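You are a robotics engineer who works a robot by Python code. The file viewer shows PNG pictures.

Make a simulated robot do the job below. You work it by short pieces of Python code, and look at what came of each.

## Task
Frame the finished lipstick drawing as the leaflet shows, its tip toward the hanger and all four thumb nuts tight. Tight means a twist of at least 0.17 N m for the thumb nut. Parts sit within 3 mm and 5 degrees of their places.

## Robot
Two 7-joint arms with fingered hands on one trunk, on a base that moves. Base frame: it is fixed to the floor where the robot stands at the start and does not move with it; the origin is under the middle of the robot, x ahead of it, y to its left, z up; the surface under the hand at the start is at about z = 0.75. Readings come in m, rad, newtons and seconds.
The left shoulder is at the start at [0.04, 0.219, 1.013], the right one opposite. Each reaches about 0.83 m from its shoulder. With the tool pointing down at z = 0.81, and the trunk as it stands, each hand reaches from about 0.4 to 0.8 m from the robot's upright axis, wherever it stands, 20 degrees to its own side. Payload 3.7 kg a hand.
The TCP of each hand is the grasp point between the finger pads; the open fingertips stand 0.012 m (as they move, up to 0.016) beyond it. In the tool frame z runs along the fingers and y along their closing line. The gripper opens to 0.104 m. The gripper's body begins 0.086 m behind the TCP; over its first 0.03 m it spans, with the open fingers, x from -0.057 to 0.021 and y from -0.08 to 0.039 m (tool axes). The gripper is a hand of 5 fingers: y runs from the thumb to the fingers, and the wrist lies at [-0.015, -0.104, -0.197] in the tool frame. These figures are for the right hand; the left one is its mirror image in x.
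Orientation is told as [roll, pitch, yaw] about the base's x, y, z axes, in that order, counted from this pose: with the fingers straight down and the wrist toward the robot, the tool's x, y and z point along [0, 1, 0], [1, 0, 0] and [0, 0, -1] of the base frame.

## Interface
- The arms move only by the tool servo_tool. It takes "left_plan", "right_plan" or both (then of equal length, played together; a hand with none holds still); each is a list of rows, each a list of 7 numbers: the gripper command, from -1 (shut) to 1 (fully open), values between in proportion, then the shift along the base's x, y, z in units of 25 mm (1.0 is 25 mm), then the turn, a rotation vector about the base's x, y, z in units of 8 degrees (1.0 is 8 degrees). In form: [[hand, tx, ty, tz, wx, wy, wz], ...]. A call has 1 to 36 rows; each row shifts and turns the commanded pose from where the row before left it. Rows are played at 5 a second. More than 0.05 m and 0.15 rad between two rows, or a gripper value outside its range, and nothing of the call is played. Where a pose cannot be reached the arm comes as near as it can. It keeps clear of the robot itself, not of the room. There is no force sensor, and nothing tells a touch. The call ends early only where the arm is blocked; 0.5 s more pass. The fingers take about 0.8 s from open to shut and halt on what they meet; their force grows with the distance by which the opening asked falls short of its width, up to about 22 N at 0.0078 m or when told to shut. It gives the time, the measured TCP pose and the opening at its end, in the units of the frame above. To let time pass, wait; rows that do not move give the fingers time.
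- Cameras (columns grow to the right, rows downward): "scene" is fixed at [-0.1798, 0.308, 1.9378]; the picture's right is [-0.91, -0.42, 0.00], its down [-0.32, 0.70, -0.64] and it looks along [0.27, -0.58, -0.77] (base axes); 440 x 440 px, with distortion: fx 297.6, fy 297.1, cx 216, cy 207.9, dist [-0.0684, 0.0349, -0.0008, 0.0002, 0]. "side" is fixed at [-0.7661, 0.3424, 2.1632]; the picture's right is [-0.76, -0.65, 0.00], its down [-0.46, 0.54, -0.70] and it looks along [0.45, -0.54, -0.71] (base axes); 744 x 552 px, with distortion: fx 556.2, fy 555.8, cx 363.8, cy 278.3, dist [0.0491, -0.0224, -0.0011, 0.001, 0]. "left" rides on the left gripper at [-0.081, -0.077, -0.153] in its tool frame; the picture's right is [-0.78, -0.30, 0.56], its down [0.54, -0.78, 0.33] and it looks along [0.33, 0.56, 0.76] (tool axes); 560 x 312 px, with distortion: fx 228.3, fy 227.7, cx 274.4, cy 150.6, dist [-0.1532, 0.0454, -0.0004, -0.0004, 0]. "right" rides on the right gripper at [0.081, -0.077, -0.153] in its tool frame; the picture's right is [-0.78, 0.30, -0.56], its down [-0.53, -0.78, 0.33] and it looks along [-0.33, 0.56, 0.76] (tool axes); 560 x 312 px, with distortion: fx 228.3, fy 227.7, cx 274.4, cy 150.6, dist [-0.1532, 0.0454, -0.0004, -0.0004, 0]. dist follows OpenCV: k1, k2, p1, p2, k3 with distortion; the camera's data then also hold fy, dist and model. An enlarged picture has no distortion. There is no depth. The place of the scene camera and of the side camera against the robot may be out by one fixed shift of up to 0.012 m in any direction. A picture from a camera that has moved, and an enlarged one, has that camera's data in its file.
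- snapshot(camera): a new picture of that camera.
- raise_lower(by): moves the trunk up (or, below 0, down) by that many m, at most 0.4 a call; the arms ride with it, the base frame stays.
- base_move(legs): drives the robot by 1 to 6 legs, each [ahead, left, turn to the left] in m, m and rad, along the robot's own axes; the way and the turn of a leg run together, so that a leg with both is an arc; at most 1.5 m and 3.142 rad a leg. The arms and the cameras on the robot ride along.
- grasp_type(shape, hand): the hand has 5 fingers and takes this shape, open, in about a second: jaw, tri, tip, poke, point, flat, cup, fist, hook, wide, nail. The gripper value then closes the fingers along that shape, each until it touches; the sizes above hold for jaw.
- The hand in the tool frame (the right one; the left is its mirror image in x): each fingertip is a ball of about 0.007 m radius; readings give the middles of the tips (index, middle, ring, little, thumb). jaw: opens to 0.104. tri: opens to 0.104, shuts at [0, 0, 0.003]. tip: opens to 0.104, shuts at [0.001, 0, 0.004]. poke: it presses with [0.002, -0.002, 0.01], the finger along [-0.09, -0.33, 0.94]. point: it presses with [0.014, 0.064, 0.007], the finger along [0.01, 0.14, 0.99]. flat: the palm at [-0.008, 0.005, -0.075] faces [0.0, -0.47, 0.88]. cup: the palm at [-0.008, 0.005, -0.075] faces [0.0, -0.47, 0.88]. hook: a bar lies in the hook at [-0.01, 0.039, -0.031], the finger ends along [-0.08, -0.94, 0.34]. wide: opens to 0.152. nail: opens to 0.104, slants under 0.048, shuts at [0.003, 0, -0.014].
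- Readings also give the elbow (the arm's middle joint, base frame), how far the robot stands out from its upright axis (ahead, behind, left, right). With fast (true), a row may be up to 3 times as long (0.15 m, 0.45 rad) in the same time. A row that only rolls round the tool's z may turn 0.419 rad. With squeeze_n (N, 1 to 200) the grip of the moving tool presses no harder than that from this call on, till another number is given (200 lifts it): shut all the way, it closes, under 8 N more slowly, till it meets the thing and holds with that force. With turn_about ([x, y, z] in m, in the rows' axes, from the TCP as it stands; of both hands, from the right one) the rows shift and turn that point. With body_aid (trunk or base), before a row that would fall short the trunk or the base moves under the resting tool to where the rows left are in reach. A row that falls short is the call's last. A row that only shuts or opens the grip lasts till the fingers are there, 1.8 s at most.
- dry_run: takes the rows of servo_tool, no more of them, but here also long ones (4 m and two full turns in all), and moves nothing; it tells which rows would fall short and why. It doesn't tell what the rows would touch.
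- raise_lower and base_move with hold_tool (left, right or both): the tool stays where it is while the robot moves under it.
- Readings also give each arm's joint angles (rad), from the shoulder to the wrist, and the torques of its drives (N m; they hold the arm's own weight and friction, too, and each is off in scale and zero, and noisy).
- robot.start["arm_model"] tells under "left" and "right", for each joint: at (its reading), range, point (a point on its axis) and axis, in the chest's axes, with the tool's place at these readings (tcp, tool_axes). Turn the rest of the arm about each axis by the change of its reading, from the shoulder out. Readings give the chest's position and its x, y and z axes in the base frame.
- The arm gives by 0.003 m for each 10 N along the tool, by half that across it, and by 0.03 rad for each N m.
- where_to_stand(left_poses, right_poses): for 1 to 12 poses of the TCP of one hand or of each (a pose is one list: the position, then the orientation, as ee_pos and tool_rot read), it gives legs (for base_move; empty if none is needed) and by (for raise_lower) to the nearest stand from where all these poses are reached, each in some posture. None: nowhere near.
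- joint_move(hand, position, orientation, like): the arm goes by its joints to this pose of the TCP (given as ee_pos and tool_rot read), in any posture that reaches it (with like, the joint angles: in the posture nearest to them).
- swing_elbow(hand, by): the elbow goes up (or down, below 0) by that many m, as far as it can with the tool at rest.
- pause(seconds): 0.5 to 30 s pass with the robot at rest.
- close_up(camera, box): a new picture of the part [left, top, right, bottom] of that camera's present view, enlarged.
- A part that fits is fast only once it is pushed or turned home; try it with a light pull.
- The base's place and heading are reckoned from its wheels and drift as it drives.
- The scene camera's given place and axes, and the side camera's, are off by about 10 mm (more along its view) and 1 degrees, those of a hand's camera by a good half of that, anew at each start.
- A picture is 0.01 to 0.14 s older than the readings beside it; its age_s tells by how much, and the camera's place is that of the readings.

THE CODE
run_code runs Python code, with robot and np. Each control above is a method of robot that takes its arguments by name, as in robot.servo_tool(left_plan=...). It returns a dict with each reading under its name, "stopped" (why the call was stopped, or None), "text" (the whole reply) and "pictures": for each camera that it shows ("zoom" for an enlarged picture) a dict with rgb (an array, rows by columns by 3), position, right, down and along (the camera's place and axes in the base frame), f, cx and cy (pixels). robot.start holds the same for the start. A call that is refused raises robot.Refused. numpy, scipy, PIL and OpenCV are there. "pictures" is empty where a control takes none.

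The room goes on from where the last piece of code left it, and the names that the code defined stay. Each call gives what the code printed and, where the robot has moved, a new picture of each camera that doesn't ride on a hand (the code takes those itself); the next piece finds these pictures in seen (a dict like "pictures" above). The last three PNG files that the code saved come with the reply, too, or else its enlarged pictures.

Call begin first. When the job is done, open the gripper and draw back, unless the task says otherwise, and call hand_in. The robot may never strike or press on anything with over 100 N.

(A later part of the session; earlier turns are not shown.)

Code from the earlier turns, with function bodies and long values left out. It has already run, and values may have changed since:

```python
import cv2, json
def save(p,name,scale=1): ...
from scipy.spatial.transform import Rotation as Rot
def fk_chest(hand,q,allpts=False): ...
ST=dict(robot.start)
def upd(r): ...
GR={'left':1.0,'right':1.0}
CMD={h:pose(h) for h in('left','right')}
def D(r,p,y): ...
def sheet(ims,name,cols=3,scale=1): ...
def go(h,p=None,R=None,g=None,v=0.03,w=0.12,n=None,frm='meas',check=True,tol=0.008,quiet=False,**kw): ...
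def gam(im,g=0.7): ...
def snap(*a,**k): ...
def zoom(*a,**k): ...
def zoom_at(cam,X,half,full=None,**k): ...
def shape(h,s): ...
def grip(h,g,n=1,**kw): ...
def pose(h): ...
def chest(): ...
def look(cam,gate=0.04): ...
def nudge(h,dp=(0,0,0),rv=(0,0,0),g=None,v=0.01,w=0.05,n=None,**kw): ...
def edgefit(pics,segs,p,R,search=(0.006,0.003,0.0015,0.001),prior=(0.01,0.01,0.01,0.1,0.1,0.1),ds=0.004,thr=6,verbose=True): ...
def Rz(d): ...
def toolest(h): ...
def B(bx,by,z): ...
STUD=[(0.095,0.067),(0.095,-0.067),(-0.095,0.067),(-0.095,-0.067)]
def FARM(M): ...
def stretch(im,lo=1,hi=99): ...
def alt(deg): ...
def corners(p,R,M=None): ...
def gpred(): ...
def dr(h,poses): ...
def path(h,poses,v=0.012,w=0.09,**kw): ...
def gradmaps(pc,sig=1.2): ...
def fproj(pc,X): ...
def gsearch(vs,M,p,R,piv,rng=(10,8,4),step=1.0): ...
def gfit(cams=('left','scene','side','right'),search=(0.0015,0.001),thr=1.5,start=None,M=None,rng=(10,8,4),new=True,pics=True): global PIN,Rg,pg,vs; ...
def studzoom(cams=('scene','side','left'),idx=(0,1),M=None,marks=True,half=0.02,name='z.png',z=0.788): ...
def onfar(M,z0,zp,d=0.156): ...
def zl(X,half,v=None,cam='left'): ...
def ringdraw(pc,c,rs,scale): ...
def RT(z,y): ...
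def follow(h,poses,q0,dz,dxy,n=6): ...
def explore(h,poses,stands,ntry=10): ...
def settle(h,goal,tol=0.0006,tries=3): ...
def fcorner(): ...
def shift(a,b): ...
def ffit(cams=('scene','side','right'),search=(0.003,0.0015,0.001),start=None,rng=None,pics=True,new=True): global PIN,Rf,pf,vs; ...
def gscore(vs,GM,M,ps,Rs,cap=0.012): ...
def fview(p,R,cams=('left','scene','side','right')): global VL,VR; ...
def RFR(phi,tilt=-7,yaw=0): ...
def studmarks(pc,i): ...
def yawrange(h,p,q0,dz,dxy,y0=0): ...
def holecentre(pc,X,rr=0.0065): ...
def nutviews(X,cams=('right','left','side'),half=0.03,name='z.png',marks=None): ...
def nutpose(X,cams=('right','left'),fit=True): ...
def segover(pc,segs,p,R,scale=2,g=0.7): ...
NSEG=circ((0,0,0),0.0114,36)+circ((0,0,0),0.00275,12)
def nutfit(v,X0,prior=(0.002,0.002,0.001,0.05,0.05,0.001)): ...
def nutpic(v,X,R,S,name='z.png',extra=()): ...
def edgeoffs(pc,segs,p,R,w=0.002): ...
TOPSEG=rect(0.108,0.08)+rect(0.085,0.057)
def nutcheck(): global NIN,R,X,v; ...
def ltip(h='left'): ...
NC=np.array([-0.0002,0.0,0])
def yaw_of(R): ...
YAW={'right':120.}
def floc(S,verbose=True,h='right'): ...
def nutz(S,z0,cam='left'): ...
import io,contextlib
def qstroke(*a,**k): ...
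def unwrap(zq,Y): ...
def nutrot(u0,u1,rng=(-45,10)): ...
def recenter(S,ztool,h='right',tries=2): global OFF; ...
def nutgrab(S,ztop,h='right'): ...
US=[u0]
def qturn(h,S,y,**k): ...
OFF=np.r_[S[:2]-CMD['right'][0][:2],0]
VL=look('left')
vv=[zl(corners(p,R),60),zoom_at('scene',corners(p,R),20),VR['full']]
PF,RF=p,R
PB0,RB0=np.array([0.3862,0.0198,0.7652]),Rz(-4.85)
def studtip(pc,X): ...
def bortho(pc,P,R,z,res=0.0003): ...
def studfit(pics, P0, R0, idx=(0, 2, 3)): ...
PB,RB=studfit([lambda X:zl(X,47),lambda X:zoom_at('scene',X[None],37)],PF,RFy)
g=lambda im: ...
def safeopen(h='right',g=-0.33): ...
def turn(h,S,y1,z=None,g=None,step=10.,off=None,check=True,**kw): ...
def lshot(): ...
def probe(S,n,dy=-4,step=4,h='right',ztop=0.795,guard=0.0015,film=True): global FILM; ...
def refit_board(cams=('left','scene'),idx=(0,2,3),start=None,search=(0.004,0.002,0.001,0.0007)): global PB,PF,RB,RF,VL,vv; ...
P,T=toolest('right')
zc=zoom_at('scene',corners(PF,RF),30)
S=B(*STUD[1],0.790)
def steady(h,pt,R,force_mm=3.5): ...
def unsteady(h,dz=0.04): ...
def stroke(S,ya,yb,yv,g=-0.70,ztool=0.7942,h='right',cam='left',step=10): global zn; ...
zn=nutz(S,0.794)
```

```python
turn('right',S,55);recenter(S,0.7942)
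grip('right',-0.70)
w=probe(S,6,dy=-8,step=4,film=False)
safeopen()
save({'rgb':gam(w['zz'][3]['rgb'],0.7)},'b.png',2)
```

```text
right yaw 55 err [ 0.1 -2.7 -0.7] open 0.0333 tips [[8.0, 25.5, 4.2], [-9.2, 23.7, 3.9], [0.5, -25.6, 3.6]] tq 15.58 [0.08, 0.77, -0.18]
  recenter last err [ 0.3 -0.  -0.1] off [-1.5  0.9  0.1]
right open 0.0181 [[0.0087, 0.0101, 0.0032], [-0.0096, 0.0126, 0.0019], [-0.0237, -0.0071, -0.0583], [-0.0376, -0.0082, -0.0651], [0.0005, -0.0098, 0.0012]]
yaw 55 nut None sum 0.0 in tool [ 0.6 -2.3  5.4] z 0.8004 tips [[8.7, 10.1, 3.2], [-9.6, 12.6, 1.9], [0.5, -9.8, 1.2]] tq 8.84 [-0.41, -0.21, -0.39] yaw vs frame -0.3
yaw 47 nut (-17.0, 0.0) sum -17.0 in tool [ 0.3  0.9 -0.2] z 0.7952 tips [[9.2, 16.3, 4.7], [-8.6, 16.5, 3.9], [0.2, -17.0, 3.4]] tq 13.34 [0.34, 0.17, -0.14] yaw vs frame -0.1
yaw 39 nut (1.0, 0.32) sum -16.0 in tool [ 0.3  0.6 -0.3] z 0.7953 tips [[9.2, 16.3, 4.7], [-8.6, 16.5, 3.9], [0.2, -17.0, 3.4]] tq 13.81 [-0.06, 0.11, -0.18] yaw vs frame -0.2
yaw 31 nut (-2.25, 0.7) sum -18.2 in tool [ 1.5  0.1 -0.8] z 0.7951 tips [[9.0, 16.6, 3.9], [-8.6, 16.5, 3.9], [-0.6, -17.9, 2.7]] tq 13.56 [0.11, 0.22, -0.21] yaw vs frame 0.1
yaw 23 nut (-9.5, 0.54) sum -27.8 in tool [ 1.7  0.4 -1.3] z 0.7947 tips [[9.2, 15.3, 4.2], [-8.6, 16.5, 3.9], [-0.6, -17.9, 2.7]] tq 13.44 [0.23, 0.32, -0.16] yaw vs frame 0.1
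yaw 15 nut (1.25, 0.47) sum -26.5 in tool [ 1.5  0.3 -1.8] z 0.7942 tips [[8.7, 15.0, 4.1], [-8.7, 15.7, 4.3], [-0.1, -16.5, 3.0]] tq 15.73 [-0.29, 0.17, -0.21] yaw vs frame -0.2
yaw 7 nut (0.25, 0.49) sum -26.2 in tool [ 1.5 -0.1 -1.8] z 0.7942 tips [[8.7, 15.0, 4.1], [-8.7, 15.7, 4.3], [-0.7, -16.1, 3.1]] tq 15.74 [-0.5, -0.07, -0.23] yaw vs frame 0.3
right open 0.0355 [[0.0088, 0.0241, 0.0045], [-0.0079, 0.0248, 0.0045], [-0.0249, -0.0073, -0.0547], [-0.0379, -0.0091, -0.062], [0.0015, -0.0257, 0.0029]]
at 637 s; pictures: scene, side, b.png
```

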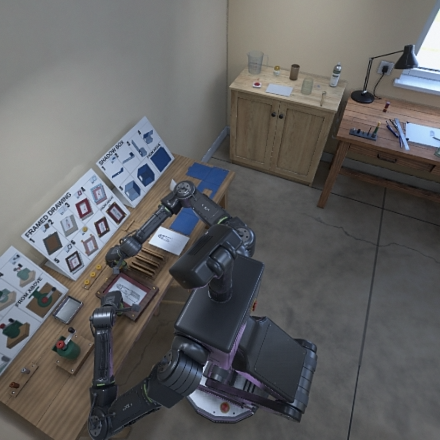

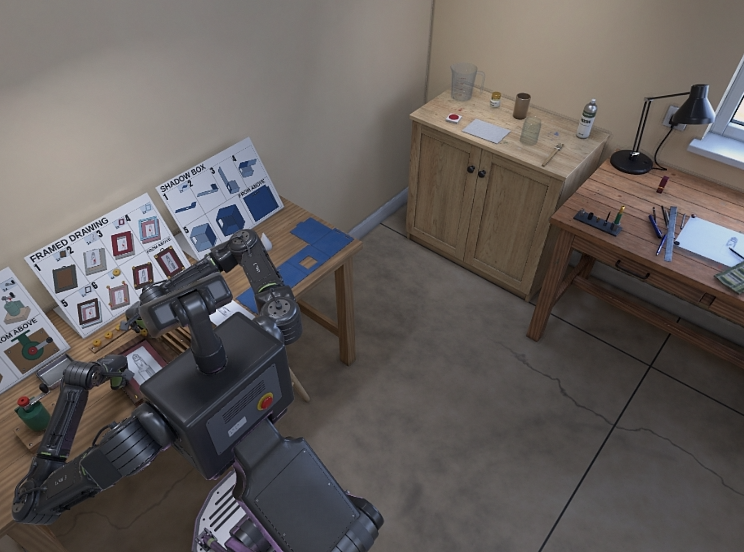

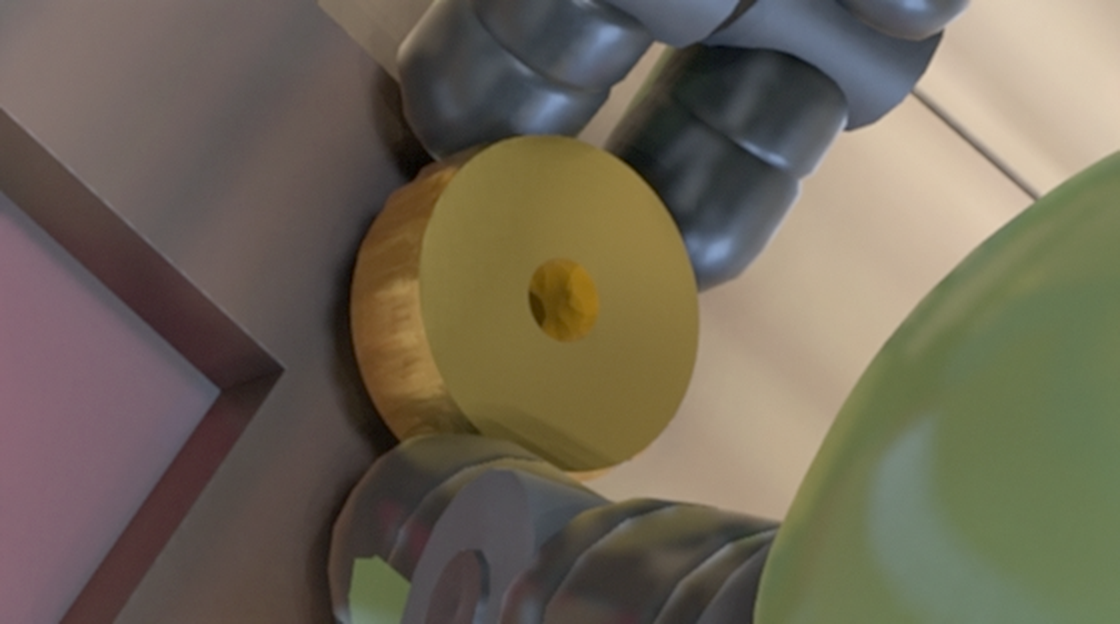

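```python
nudge('right',(0,0,0.03),v=0.01,quiet=True)
shape('right','tip');grip('right',-0.33,squeeze_n=12)
turn('right',S,55);recenter(S,0.806,tries=2);recenter(S,0.7958,tries=3)
def tp(h='right'): return (np.array(ST[h+'_fingertips'])[[0,1,4]]*1000).round(1).tolist()
ims=[]
for k in range(3):
    grip('right',-1,squeeze_n=(8,14,200)[k])
    for i in range(3):
        upd(robot.pause(seconds=0.6));z=pose('right')[0][2];print('   ',ST['time_s'],round(z,4),tp(),ST['right_joint torques'][0])
        if z>0.7995: break
    ims.append(gam(zoom_at('right',(S+[0,0,0.003])[None],47)['rgb'],0.6));ims.append(lshot())
    safeopen()
    if pose('right')[0][2]>0.7995: break
sheet(ims,'z.png',2)
```

```text
right open 0.0355 [[-0.0001, 0.0245, 0.0049], [-0.0092, -0.0044, -0.0463], [-0.0249, -0.0073, -0.0547], [-0.0351, -0.0077, -0.0616], [-0.0003, -0.0246, 0.0026]]
right yaw 55 err [ 0.8 -0.  -1.6] open 0.0356 tips [[-0.1, 24.5, 4.9], [-9.2, -4.4, -46.3], [0.1, -25.3, 3.6]] tq 16.37 [0.16, 0.58, -0.1]
  recenter last err [ 0.5  0.9 -0.8] off [-1.3 -0.2  0.5]
  recenter last err [ 0.3 -0.2  0.1] off [-1.  -0.1  0.5]
right open 0.0198 [[0.0, 0.0165, 0.0046], [-0.009, -0.0029, -0.0498], [-0.025, -0.0078, -0.057], [-0.0357, -0.0076, -0.064], [0.0007, -0.0169, 0.0031]]
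    647.6 0.7952 [[0.0, 16.5, 4.6], [-8.8, -2.9, -54.9], [0.7, -16.9, 3.1]] 15.67
    648.2 0.7952 [[0.0, 16.5, 4.6], [-7.5, -2.1, -59.1], [0.3, -16.2, 2.0]] 15.45
    648.8 0.7951 [[0.0, 16.5, 4.6], [-7.5, -2.1, -59.1], [0.3, -16.2, 2.0]] 15.75
right open 0.0366 [[-0.0005, 0.0242, 0.0041], [-0.0079, -0.0036, -0.0485], [-0.0248, -0.0072, -0.0574], [-0.0358, -0.0084, -0.0642], [-0.0005, -0.0254, 0.002]]
right open 0.0202 [[0.0017, 0.0166, 0.0037], [-0.008, -0.0038, -0.0522], [-0.0252, -0.0067, -0.0602], [-0.0356, -0.0087, -0.0665], [-0.0005, -0.0165, 0.0023]]
    652.4 0.7937 [[1.7, 16.6, 3.7], [-7.5, -3.1, -57.5], [-0.5, -16.5, 2.3]] 15.79
    653.0 0.7937 [[1.7, 16.6, 3.7], [-8.3, -2.4, -57.0], [-0.5, -16.5, 2.3]] 15.64
    653.6 0.7937 [[1.7, 16.6, 3.7], [-8.3, -2.4, -57.0], [-0.5, -16.5, 2.3]] 15.76
right open 0.0343 [[0.0001, 0.0239, 0.0044], [-0.0095, -0.0042, -0.0484], [-0.0253, -0.007, -0.056], [-0.036, -0.0096, -0.0628], [-0.0003, -0.025, 0.0033]]
right open 0.0171 [[0.0017, 0.0162, 0.0039], [-0.008, -0.0028, -0.0569], [-0.0253, -0.0066, -0.0649], [-0.0359, -0.007, -0.0694], [0.0006, -0.015, 0.0029]]
    657.6 0.7936 [[1.7, 16.2, 3.9], [-7.1, -3.0, -57.8], [0.6, -15.0, 2.9]] 17.52
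    658.2 0.7936 [[1.7, 16.2, 3.9], [-7.1, -3.0, -57.8], [0.6, -15.0, 2.9]] 17.68
    658.8 0.7937 [[1.7, 16.2, 3.9], [-7.1, -3.0, -57.8], [0.6, -15.0, 2.9]] 17.71
right open 0.0358 [[0.0, 0.0255, 0.0038], [-0.0084, -0.0039, -0.0478], [-0.0247, -0.0067, -0.0584], [-0.0375, -0.0075, -0.064], [0.0004, -0.0241, 0.004]]
at 660 s; pictures: scene, side, z.png
```

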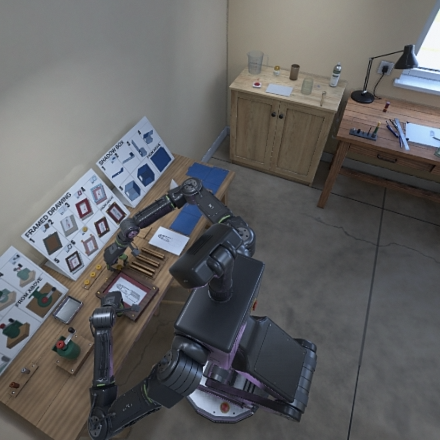

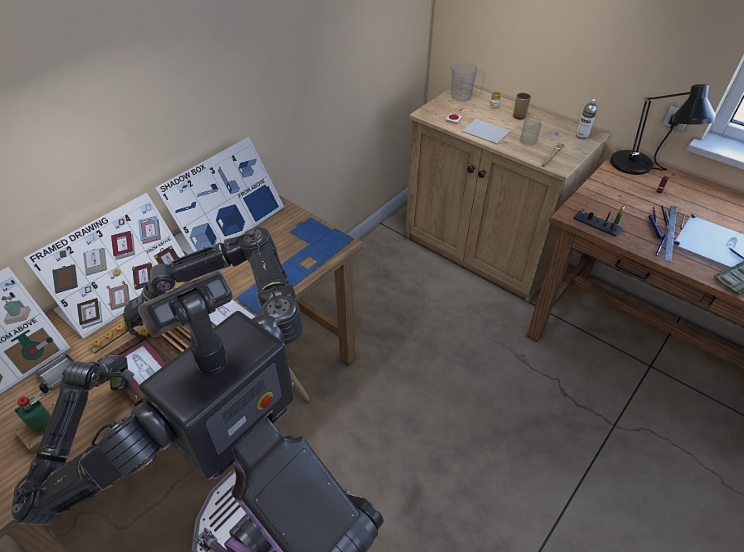

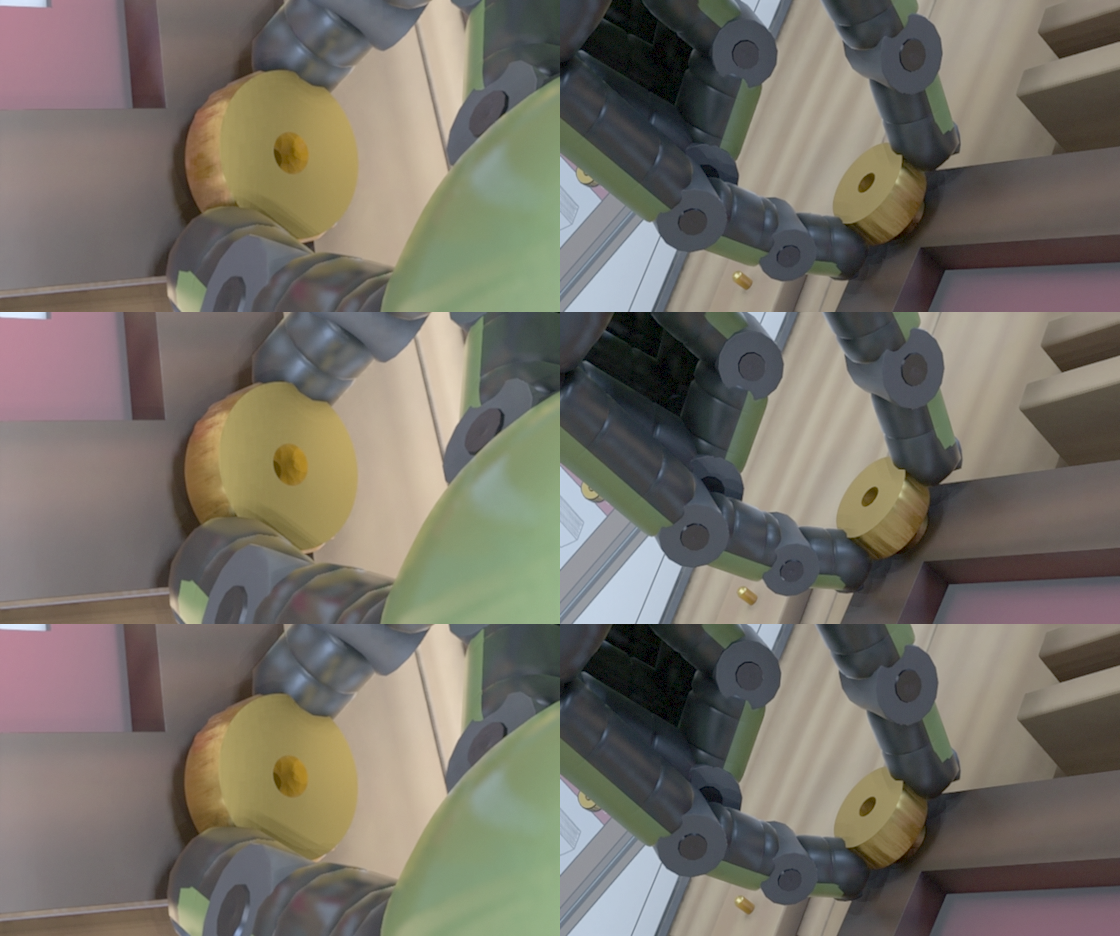

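```python
recenter(S,0.7955,tries=2)
grip('right',-1,squeeze_n=14)
w=probe(S,9,dy=-5,step=5,film=False,guard=0.0025)
save({'rgb':gam(w['zz'][3]['rgb'],0.7)},'b.png',2)
safeopen()
```

```text
recenter last err [ 0.4 -0.1 -0.6] off [-1.1  0.1  0.9]
right open 0.0194 [[0.0001, 0.0159, 0.0035], [-0.0081, -0.004, -0.0537], [-0.0242, -0.0068, -0.0613], [-0.0362, -0.0084, -0.0667], [0.0007, -0.0167, 0.002]]
yaw 55 nut None sum 0.0 in tool [ 0.1 -0.   0.5] z 0.7957 tips [[0.1, 15.9, 3.5], [-8.1, -4.0, -53.7], [0.7, -16.7, 2.0]] tq 16.05 [0.2, 0.32, -0.19] yaw vs frame -0.0
yaw 50 nut (-1.5, 0.77) sum -1.5 in tool [-0.  -0.5  0.1] z 0.7956 tips [[0.1, 15.9, 3.5], [-8.0, -4.3, -58.1], [0.2, -15.9, 3.4]] tq 16.25 [0.0, 0.51, -0.2] yaw vs frame 0.1
yaw 45 nut (-14.0, 0.0) sum -15.5 in tool [ 0.1 -0.5  0.2] z 0.7958 tips [[1.6, 12.7, 3.0], [-8.5, -2.6, -58.7], [-1.3, -13.2, 2.0]] tq 15.44 [-0.16, 0.21, -0.17] yaw vs frame 0.2
climbed 0.006099999999999994
  lifted first 6.1
right open 0.0357 [[0.0006, 0.0247, 0.004], [-0.0086, -0.0035, -0.0472], [-0.0251, -0.0072, -0.0543], [-0.0356, -0.0078, -0.0627], [0.0001, -0.0272, 0.0026]]
at 667 s; pictures: scene, side, b.png
```

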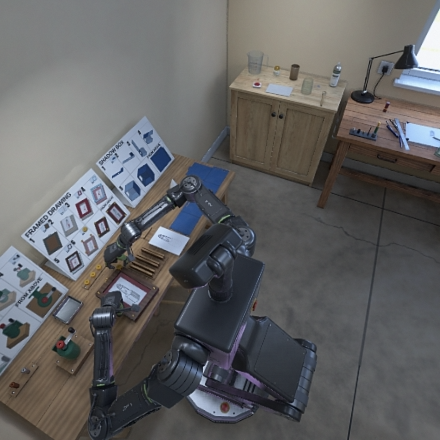

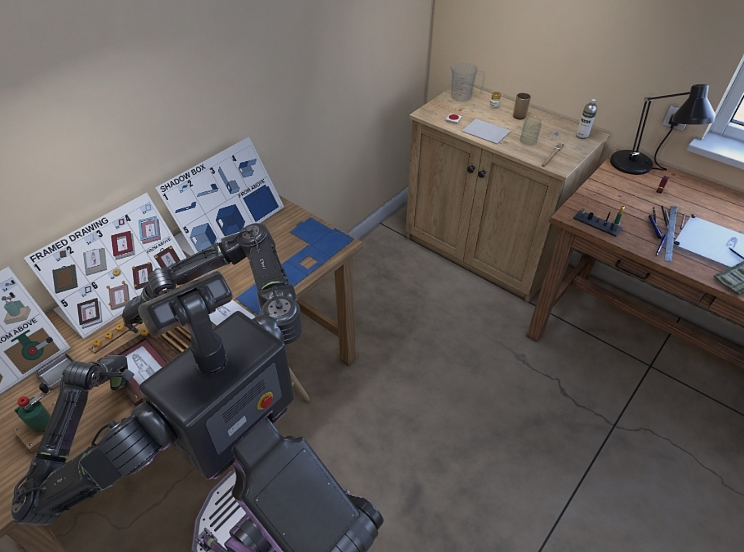

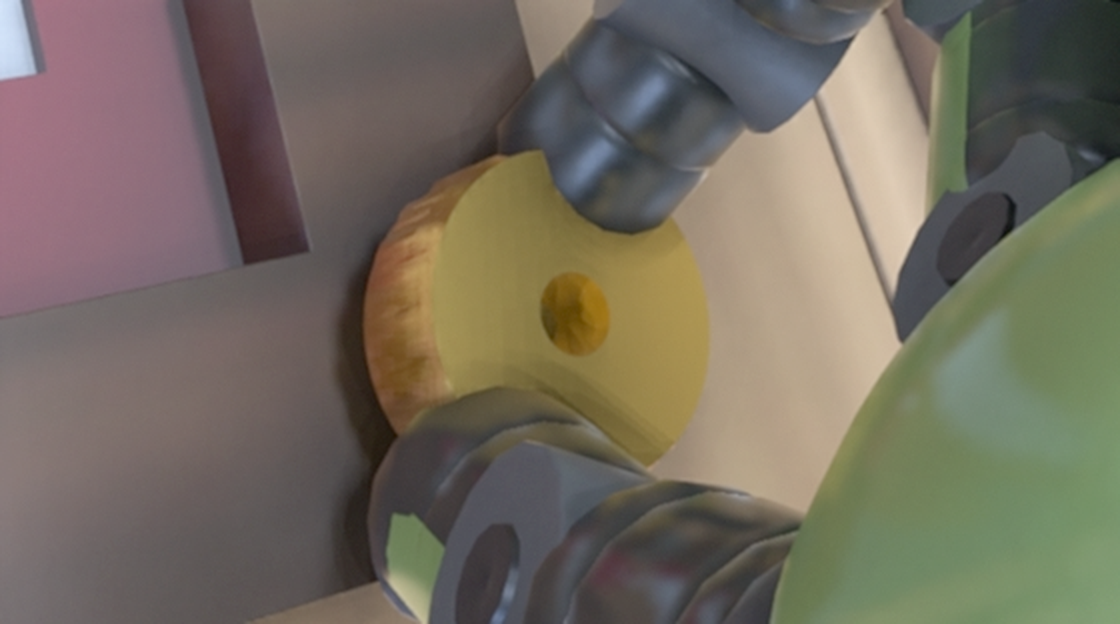

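```python
def nutstate(S,z0=0.794,cam='left'):
    w=floc(np.r_[S[:2],z0-0.006],False,cam);zq=w['zz'][3]
    Xq,_=edgefit([zq],NSEG,np.r_[S[:2],z0],np.eye(3),search=(0.002,0.001,0.0005,0.0004),prior=(0.002,0.002,0.00001,0.0001,0.0001,0.0001),ds=0.001,thr=3,verbose=False)
    return unwrap(zq,Xq),Xq
def showstrips(US,name='z.png'):
    save({'rgb':np.vstack([np.hstack([cv2.resize(stretch(gam(u[3].astype(np.uint8),0.7)),None,fx=1.5,fy=3),cv2.resize(np.clip(u[1]*2000+128,0,255).astype(np.uint8),None,fx=1.5,fy=3)[...,None].repeat(3,2)]) for u in US])},name)
def quiet(f,*a,**k):
    with contextlib.redirect_stdout(io.StringIO()): return f(*a,**k)
def short(S,ya,dy,sq=200,ztool=0.7937,yv=20,h='right',cam='left',step=7.5,g=-1):
    quiet(turn,h,S,ya,step=15);quiet(recenter,S,ztool,h);t0=ST[h+'_joint torques'][6]
    quiet(grip,h,g,squeeze_n=sq);a=tp(h);t1=ST[h+'_joint torques'][6]
    dz=quiet(turn,h,S,ya+dy,step=step,check=False);b=tp(h);t2=ST[h+'_joint torques'][6];dyaw=yaw_of(pose(h)[1])-YAW[h]
    quiet(safeopen,h);quiet(turn,h,S,yv,step=15)
    u,Xq=nutstate(S,cam=cam);d=nutrot(US[-1],u,(min(dy,0)-15,max(dy,0)+12));US.append(u)
    print('turned',[round(float(x),2) for x in d],'of',dy,'dz %.1f'%(dz*1000),'tq7',t0,t1,t2,'dyaw %.2f'%dyaw,'tips',a[0],a[2],'->',b[0],b[2]);return d[0]
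quiet(turn,'right',S,20,step=15);recenter(S,0.7945,tries=3)
US=[nutstate(S)[0]]
for i in range(3): short(S,50,-25,sq=8)
showstrips(US)
```

```text
recenter last err [0.2 0.8 0.8] off [-1.7 -0.4 -0.9]
turned [-0.25, 0.91, 0.13] of -25 dz -0.9 tq7 -0.23 -0.08 0.15 dyaw 0.01 tips [0.3, 20.6, 4.1] [1.4, -14.7, 2.1] -> [1.1, 17.6, 4.0] [-3.7, -14.4, 1.8]
turned [-2.75, 0.76, 0.09] of -25 dz 9.1 tq7 -0.24 -0.22 0.08 dyaw -0.10 tips [0.0, 17.0, 4.1] [-0.1, -16.6, 2.9] -> [0.7, 8.3, 2.4] [-0.7, -7.4, 0.9]
turned [-1.25, 0.91, 0.15] of -25 dz 7.6 tq7 -0.17 -0.15 -0.16 dyaw -0.33 tips [0.3, 16.1, 3.3] [0.5, -16.3, 3.4] -> [2.4, 6.8, 1.9] [-2.3, -9.6, 0.6]
at 697 s; pictures: scene, side, z.png
```

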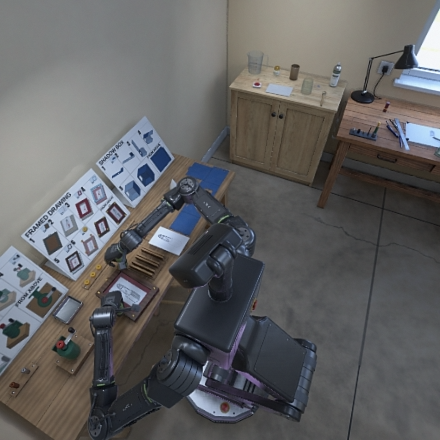

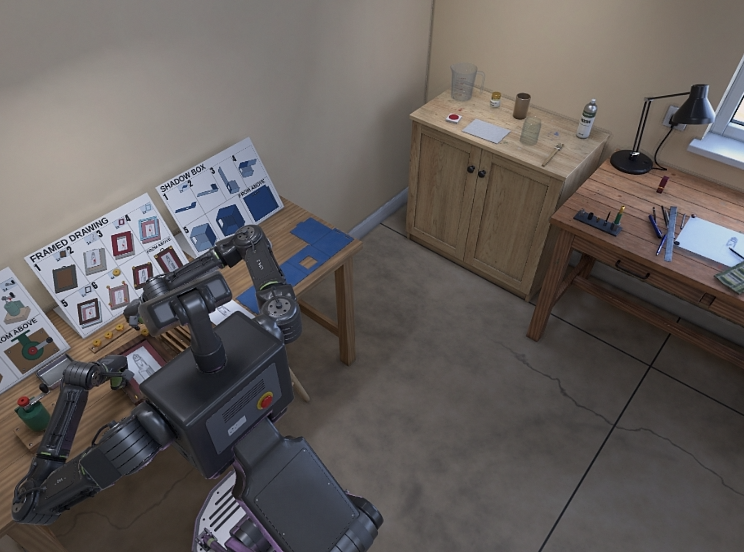

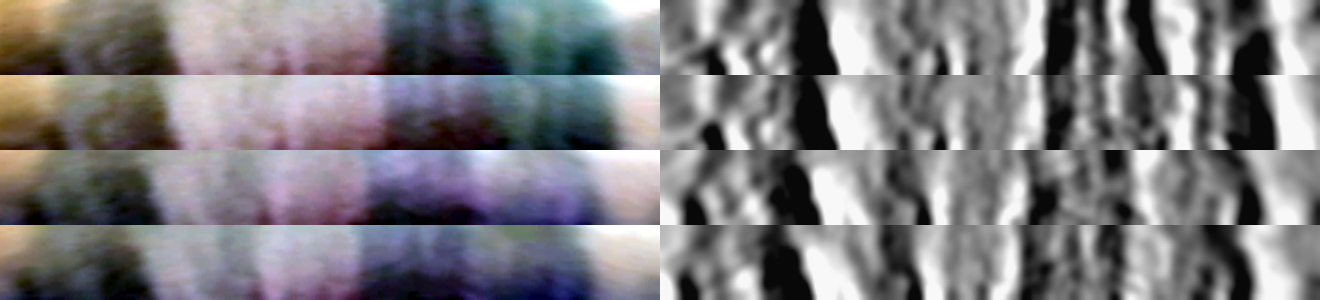

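```python
import inspect
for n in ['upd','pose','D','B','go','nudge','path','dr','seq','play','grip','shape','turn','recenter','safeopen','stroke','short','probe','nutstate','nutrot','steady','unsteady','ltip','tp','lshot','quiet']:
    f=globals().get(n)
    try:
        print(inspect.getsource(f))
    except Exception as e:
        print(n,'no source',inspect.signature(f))
```

```text
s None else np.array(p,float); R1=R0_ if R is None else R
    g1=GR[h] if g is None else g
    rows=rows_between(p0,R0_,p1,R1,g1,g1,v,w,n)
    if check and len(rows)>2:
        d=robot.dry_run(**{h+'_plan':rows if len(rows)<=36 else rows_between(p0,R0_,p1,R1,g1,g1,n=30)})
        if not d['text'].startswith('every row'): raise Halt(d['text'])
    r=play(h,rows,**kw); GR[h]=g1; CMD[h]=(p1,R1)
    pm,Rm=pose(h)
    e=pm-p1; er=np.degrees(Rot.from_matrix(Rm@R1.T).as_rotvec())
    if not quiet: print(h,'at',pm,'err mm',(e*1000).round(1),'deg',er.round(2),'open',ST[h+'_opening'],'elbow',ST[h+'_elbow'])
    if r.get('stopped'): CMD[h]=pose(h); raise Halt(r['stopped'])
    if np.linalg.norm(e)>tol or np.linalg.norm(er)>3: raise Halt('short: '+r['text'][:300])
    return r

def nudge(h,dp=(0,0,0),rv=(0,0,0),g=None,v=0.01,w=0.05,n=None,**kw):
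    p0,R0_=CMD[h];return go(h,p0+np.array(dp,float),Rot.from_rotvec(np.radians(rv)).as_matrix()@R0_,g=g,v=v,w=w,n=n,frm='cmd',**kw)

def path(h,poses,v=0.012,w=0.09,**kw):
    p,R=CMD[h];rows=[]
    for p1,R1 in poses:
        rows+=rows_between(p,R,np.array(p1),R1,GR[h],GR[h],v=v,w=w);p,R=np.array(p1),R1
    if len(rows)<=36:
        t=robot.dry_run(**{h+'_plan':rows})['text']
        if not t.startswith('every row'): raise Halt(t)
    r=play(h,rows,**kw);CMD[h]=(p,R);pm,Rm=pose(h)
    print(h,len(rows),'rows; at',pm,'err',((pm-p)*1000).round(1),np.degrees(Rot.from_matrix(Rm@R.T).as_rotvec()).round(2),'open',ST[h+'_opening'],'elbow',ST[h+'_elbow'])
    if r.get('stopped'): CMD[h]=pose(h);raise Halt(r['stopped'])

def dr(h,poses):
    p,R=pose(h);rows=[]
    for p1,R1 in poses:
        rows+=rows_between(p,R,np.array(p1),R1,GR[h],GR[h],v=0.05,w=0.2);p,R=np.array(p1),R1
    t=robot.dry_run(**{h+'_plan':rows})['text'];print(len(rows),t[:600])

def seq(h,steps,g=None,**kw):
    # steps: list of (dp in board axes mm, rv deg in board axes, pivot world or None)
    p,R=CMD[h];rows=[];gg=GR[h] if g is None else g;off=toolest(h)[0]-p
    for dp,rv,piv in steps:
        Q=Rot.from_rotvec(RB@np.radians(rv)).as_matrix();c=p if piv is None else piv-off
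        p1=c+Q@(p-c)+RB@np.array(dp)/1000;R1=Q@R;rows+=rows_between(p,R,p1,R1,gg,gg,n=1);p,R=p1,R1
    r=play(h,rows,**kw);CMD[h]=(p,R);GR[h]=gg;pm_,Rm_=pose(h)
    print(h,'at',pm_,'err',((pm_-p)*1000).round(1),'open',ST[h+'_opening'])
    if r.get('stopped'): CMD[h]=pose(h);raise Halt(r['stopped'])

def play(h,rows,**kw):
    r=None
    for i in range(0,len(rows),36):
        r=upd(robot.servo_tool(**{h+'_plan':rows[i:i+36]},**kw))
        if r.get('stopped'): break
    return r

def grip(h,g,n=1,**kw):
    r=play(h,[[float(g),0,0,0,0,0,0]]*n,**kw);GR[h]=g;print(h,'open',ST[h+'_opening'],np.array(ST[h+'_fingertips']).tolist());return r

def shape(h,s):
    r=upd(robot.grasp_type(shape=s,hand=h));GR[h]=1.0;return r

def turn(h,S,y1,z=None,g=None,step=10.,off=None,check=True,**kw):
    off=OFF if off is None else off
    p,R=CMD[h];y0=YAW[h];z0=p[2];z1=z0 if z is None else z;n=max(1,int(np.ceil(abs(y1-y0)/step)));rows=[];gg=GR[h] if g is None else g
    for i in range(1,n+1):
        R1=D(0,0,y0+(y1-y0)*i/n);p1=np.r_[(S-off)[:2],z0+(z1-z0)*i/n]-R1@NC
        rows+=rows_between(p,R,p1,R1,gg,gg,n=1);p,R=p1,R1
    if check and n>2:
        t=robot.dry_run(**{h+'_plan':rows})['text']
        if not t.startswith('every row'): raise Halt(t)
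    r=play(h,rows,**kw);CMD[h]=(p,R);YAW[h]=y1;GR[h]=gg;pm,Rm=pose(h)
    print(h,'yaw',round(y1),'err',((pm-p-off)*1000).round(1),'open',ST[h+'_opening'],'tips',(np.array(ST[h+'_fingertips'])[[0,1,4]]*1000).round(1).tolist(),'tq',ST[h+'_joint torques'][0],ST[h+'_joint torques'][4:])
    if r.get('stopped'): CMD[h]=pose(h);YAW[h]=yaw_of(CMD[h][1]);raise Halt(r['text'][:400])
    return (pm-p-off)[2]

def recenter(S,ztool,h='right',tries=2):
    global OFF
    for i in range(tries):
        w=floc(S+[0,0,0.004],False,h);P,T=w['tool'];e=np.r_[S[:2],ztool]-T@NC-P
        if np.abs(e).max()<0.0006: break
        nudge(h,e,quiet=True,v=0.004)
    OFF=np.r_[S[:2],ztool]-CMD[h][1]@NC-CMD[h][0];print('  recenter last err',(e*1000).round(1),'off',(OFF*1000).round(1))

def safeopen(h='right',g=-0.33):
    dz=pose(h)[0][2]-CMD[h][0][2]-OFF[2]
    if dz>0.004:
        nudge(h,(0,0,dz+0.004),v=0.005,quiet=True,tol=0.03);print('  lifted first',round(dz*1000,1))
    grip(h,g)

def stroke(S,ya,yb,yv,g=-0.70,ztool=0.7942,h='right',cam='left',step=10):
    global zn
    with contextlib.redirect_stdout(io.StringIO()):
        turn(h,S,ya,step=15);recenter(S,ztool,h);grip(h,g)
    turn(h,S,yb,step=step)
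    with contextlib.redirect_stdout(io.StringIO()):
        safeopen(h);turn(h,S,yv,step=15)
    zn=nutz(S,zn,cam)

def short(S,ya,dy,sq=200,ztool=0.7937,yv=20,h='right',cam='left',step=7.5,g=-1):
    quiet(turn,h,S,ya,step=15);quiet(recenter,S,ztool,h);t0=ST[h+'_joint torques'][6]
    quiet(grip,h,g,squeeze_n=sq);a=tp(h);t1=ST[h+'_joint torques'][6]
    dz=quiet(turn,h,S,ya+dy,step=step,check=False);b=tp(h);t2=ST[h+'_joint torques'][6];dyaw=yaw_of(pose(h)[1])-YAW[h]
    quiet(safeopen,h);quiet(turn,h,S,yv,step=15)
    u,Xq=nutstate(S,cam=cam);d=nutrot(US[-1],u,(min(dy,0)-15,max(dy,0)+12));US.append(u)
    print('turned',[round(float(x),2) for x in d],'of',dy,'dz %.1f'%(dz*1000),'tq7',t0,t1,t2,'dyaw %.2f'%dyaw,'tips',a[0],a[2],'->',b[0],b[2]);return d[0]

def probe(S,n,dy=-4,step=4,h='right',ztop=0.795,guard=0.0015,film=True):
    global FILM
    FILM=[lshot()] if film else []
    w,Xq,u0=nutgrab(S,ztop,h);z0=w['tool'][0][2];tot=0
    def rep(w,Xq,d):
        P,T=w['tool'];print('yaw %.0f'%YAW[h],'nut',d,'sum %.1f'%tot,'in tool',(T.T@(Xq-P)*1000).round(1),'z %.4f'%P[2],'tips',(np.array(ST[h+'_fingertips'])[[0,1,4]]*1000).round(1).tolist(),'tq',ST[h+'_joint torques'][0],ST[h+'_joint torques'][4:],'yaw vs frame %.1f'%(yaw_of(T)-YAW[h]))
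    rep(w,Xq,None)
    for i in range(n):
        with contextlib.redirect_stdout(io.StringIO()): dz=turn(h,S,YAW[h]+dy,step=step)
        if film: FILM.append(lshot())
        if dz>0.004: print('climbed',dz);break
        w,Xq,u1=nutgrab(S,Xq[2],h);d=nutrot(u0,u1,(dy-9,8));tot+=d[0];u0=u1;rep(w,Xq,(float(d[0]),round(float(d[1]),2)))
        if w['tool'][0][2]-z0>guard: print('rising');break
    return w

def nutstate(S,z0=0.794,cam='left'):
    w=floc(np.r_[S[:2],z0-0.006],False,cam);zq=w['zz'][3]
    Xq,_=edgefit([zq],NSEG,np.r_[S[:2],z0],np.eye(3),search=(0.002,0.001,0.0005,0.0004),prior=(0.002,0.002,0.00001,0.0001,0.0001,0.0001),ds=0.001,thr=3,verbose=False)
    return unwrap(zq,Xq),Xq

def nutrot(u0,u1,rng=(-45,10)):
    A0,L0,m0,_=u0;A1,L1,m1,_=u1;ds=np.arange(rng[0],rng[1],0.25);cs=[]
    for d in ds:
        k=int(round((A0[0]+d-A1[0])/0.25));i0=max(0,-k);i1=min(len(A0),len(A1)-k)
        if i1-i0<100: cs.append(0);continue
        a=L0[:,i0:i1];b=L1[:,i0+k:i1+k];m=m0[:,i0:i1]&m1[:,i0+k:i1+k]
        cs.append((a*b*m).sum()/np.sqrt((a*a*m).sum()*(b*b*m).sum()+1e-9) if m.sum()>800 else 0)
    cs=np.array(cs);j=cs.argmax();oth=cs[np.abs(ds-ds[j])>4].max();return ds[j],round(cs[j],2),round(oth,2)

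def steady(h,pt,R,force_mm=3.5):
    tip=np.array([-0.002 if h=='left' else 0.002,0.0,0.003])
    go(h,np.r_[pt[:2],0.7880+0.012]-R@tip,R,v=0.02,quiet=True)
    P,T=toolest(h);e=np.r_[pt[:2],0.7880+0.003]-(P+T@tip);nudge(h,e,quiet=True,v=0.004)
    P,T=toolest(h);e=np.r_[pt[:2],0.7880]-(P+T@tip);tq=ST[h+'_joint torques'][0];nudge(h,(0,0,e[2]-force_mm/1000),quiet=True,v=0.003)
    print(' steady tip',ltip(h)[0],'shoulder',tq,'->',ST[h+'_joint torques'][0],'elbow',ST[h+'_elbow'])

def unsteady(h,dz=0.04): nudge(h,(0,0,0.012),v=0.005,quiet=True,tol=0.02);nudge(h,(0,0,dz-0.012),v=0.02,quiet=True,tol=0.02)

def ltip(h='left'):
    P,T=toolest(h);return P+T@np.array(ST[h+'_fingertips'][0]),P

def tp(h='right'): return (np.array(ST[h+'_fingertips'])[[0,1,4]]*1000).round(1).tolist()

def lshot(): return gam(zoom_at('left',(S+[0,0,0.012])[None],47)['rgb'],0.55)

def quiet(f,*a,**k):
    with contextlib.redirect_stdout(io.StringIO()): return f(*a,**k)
at 697 s; pictures: none, as the robot has not moved
```

```python
T=[]
for i in range(6):
    upd(robot.pause(seconds=0.5));T.append(ST['right_joint torques'])
print(np.array(T));print(np.std(T,0))
print(pose('right')[0],CMD['right'][0],OFF,NC,YAW,GR,S)
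print(ST.keys())
a=snap('left');b=snap('right')
save(sheet([a['rgb'],b['rgb']]) if False else np.vstack([a['rgb'],b['rgb']]),'now.png')
```

```text
[[16.19  0.16  6.74  0.74 -0.42  0.3  -0.18]
 [15.63  0.01  6.5   0.54 -0.45  0.27 -0.18]
 [15.46 -0.24  6.64  0.66 -0.43  0.24 -0.18]
 [15.54 -0.1   6.85  0.28 -0.4   0.3  -0.18]
 [15.53 -0.7   6.65  0.4  -0.39  0.25 -0.16]
 [15.53 -0.39  6.62  0.35 -0.45  0.26 -0.18]]
[0.248  0.2801 0.108  0.1661 0.0229 0.0231 0.0075]
[ 0.4723 -0.0584  0.804 ] [ 0.4726 -0.0577  0.8051] [-0.0006  0.0004  0.0002] [-0.0002  0.      0.    ] {'right': 20} {'left': 1.0, 'right': -0.33} [ 0.4721 -0.0576  0.79  ]
dict_keys(['stopped', 'text', 'time_s', 'left_ee_pos', 'left_tool_rot', 'left_opening', 'left_shape', 'left_fingertips', 'left_joint angles', 'left_joint torques', 'left_elbow', 'right_ee_pos', 'right_tool_rot', 'right_opening', 'right_shape', 'right_fingertips', 'right_joint angles', 'right_joint torques', 'right_elbow', 'trunk travel left (down, up)', 'robot x, y, heading', 'stands out', 'chest position', 'chest axes', 'pictures', 'arm_model', "left joints allow a turn about the tool's z of", 'stopped in row 8 (left hand)', "right joints allow a turn about the tool's z of", 'right hand out of reach, approached as far as the arm can'])
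Traceback (most recent call last):
  File "code170", line 8, in <module>
    save(sheet([a['rgb'],b['rgb']]) if False else np.vstack([a['rgb'],b['rgb']]),'now.png')
    ~~~~^^^^^^^^^^^^^^^^^^^^^^^^^^^^^^^^^^^^^^^^^^^^^^^^^^^^^^^^^^^^^^^^^^^^^^^^^^^^^^^^^^^
  File "code1", line 7, in save
    im=Image.fromarray(np.asarray(p['rgb']).astype(np.uint8))
                                  ~^^^^^^^
IndexError: only integers, slices (`:`), ellipsis (`...`), numpy.newaxis (`None`) and integer or boolean arrays are valid indices
at 701 s; pictures: scene, side
```

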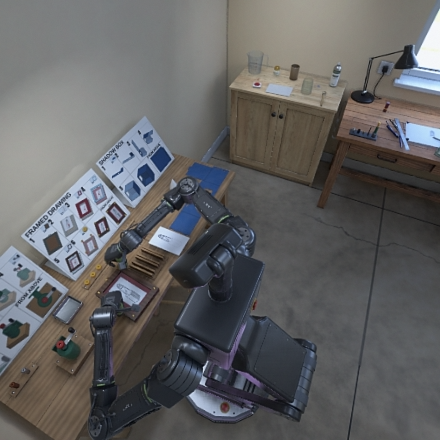

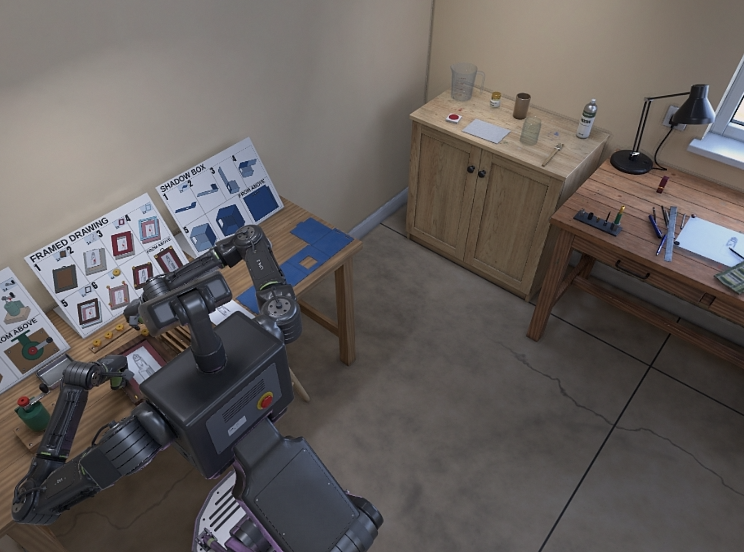

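```python
sheet([gam(a['rgb'],0.7),gam(b['rgb'],0.7)],'now.png',cols=2)
z=zoom('side',[20,185,200,340]);save(z,'leaf.png')
z2=zoom('scene',[20,170,135,280]);save(z2,'leaf2.png')
print(ST['right_fingertips'],ST['right_joint angles'])
```

```text
[[0.0001, 0.0254, 0.0045], [-0.0084, -0.0037, -0.0473], [-0.0252, -0.007, -0.0545], [-0.0376, -0.0074, -0.0625], [0.0001, -0.0259, 0.0029]] [1.566, 0.557, -1.812, 1.756, 0.934, -0.965, 1.117]
at 701 s; pictures: now.png, leaf.png, leaf2.png
```

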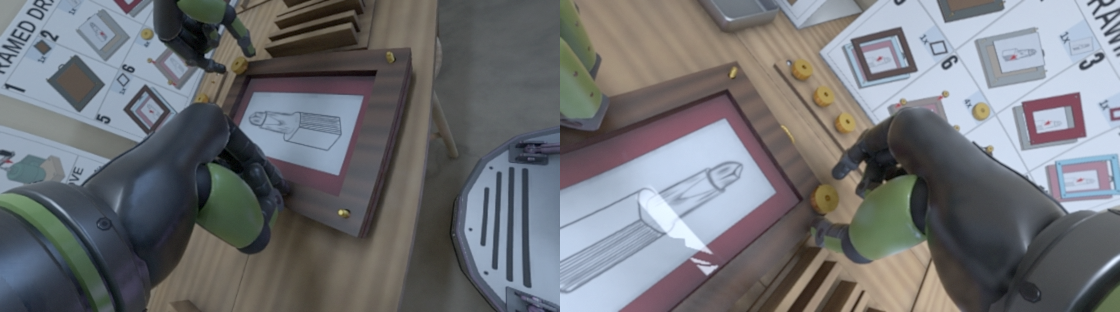

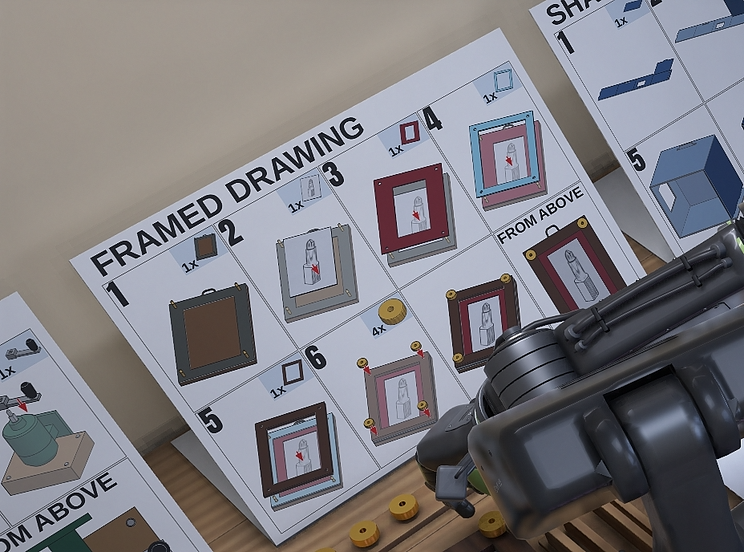

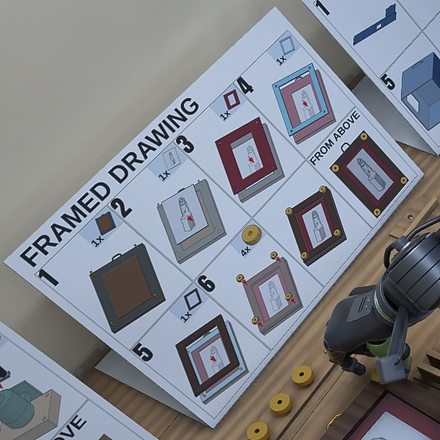

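```python
SIG=np.array([0.6,0.6,0.3,0.3,0.04,0.04,0.01])
def tq(h='right',n=2):
    T=[ST[h+'_joint torques']]
    for i in range(n): upd(robot.pause(seconds=0.5));T.append(ST[h+'_joint torques'])
    return np.mean(T,0)
def jac(h):
    c,C=chest();P,T,pts,axs=fk_chest(h,np.array(ST[h+'_joint angles']),True)
    return np.vstack([C@np.cross(axs,P-pts).T,C@axs.T])
def wrench(h,dt,prior=(30,30,30,0.05,0.05,3)):
    J=jac(h);A=np.vstack([J.T/SIG[:,None],np.diag(1/np.array(prior))]);b=np.r_[dt/SIG,np.zeros(6)]
    w=np.linalg.lstsq(A,b,rcond=None)[0];sd=np.sqrt(np.diag(np.linalg.inv(A.T@A)));return w,sd
print(jac('right').round(3));print(wrench('right',np.zeros(7))[1])
quiet(turn,'right',S,40,step=15);recenter(S,0.7940)
BASE={}
for y in [37,34,31,28,25,22,19]:
    quiet(turn,'right',S,y,step=3,check=False);BASE[y]=tq();print(y,BASE[y].round(3),'yaw err %.2f'%(yaw_of(pose('right')[1])-y))
```

```text
[[ 0.273  0.16   0.143 -0.355 -0.168  0.006 -0.001]
 [ 0.002 -0.493  0.232  0.239  0.045  0.213  0.037]
 [ 0.493 -0.     0.393 -0.004 -0.067  0.057  0.009]
 [ 0.007 -0.004  0.853  0.128  0.341  0.825  0.565]
 [-1.    -0.001 -0.523  0.205  0.91  -0.169  0.206]
 [ 0.001 -1.    -0.003  0.97  -0.237  0.539 -0.799]]
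[0.5446 0.3946 0.8942 0.0491 0.0488 0.0296]
  recenter last err [-0.7 -0.2 -0.4] off [0.8 0.5 0.1]
37 [15.76   0.097  6.707  0.327 -0.203  0.48  -0.167] yaw err -0.13
34 [15.657  0.067  6.687  0.287 -0.21   0.46  -0.193] yaw err 0.07
31 [15.493 -0.42   6.73   0.517 -0.303  0.41  -0.167] yaw err 0.14
28 [15.06  -0.387  6.243  0.52  -0.287  0.273 -0.217] yaw err 0.22
25 [15.32  -0.143  6.52   0.32  -0.367  0.34  -0.173] yaw err 0.01
22 [15.7    0.083  6.697  0.58  -0.447  0.247 -0.157] yaw err -0.02
19 [15.063 -0.433  6.317  0.583 -0.24   0.207 -0.15 ] yaw err 0.40
at 715 s; pictures: scene, side, 2830_zoom.png, 2831_zoom.png, 2832_zoom.png
```

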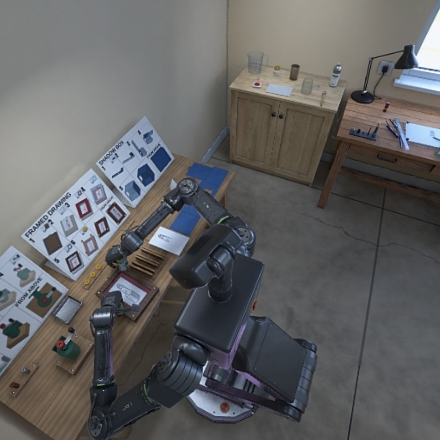

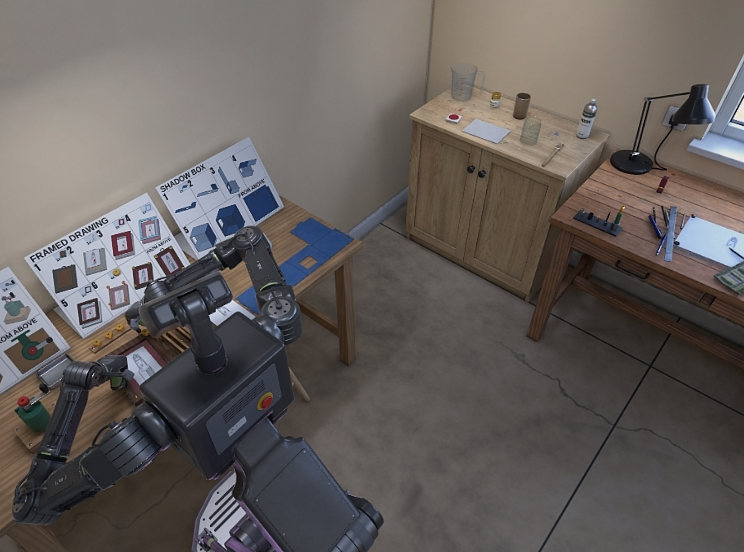

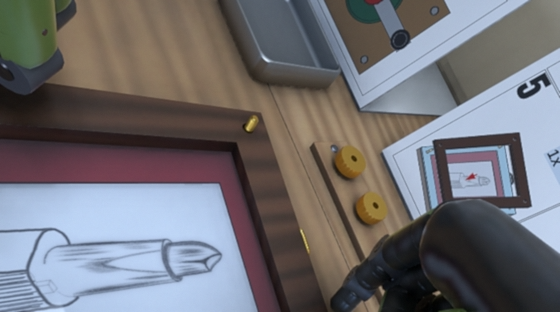

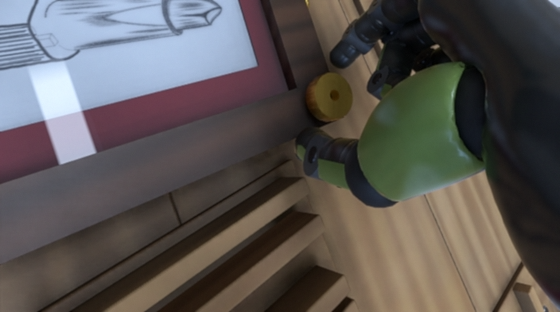

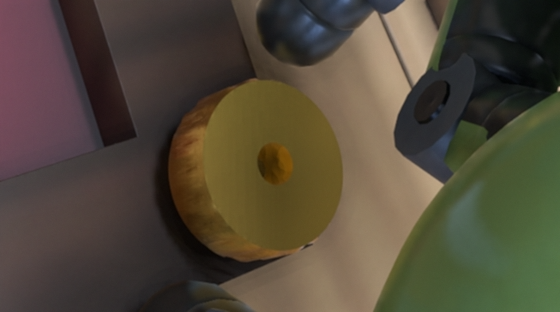

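```python
ys=np.array(sorted(BASE));BT=np.array([BASE[y] for y in ys]);co=np.polyfit(ys,BT,1)
def base_tq(y): return co[0]*y+co[1]
US=[nutstate(S)[0]]
quiet(turn,'right',S,40,step=10);recenter(S,0.7940)
def rep(h='right'):
    t=tq(h,1);w,sd=wrench(h,t-base_tq(YAW[h]));pm,Rm=pose(h);e=(pm-CMD[h][0]-OFF)*1000
    print('yaw',YAW[h],'F',w[:3].round(1),'Mz %.3f'%w[5],'dt7 %.3f'%(t-base_tq(YAW[h]))[6],'yawerr %.2f'%(yaw_of(Rm)-YAW[h]),'e',e.round(1),'tips',tp(h)[0],tp(h)[2],'open',ST[h+'_opening']);return e,w
rep()
quiet(grip,'right',-0.5,squeeze_n=8);quiet(grip,'right',-1,squeeze_n=8);rep()
quiet(grip,'right',-1,squeeze_n=200);e0,_=rep()
FILM=[lshot()]
for y in [37,34,31,28]:
    quiet(turn,'right',S,y,step=3,check=False);e,w=rep();FILM.append(lshot())
    if e[2]-e0[2]>2.0: break
sheet(FILM,'film.png',cols=3)
```

```text
recenter last err [ 0.1 -0.6  0.7] off [ 0.   1.2 -0.1]
yaw 40 F [-0.   0.3 -0.2] Mz -0.051 dt7 0.046 yawerr -0.09 e [-1.  -1.4 -0.9] tips [0.0, 24.1, 4.5] [-0.3, -26.6, 2.8] open 0.035
yaw 40 F [-2.   0.1 -1.2] Mz -0.014 dt7 0.031 yawerr -0.09 e [-0.3 -2.2 -1. ] tips [1.5, 14.8, 4.1] [-1.0, -13.5, 3.7] open 0.0129
yaw 40 F [-1.7 -0.3 -0.7] Mz -0.042 dt7 0.041 yawerr -0.09 e [ 0.2 -2.  -1.3] tips [0.3, 14.5, 4.1] [0.5, -14.0, 3.5] open 0.0149
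yaw 37 F [  2.9   6.1 -13.3] Mz -0.006 dt7 0.067 yawerr -0.07 e [ 0.1 -6.4  6.3] tips [5.1, -4.9, -3.1] [-4.9, -4.6, -1.4] open 0.009
at 723 s; pictures: scene, side, film.png
```

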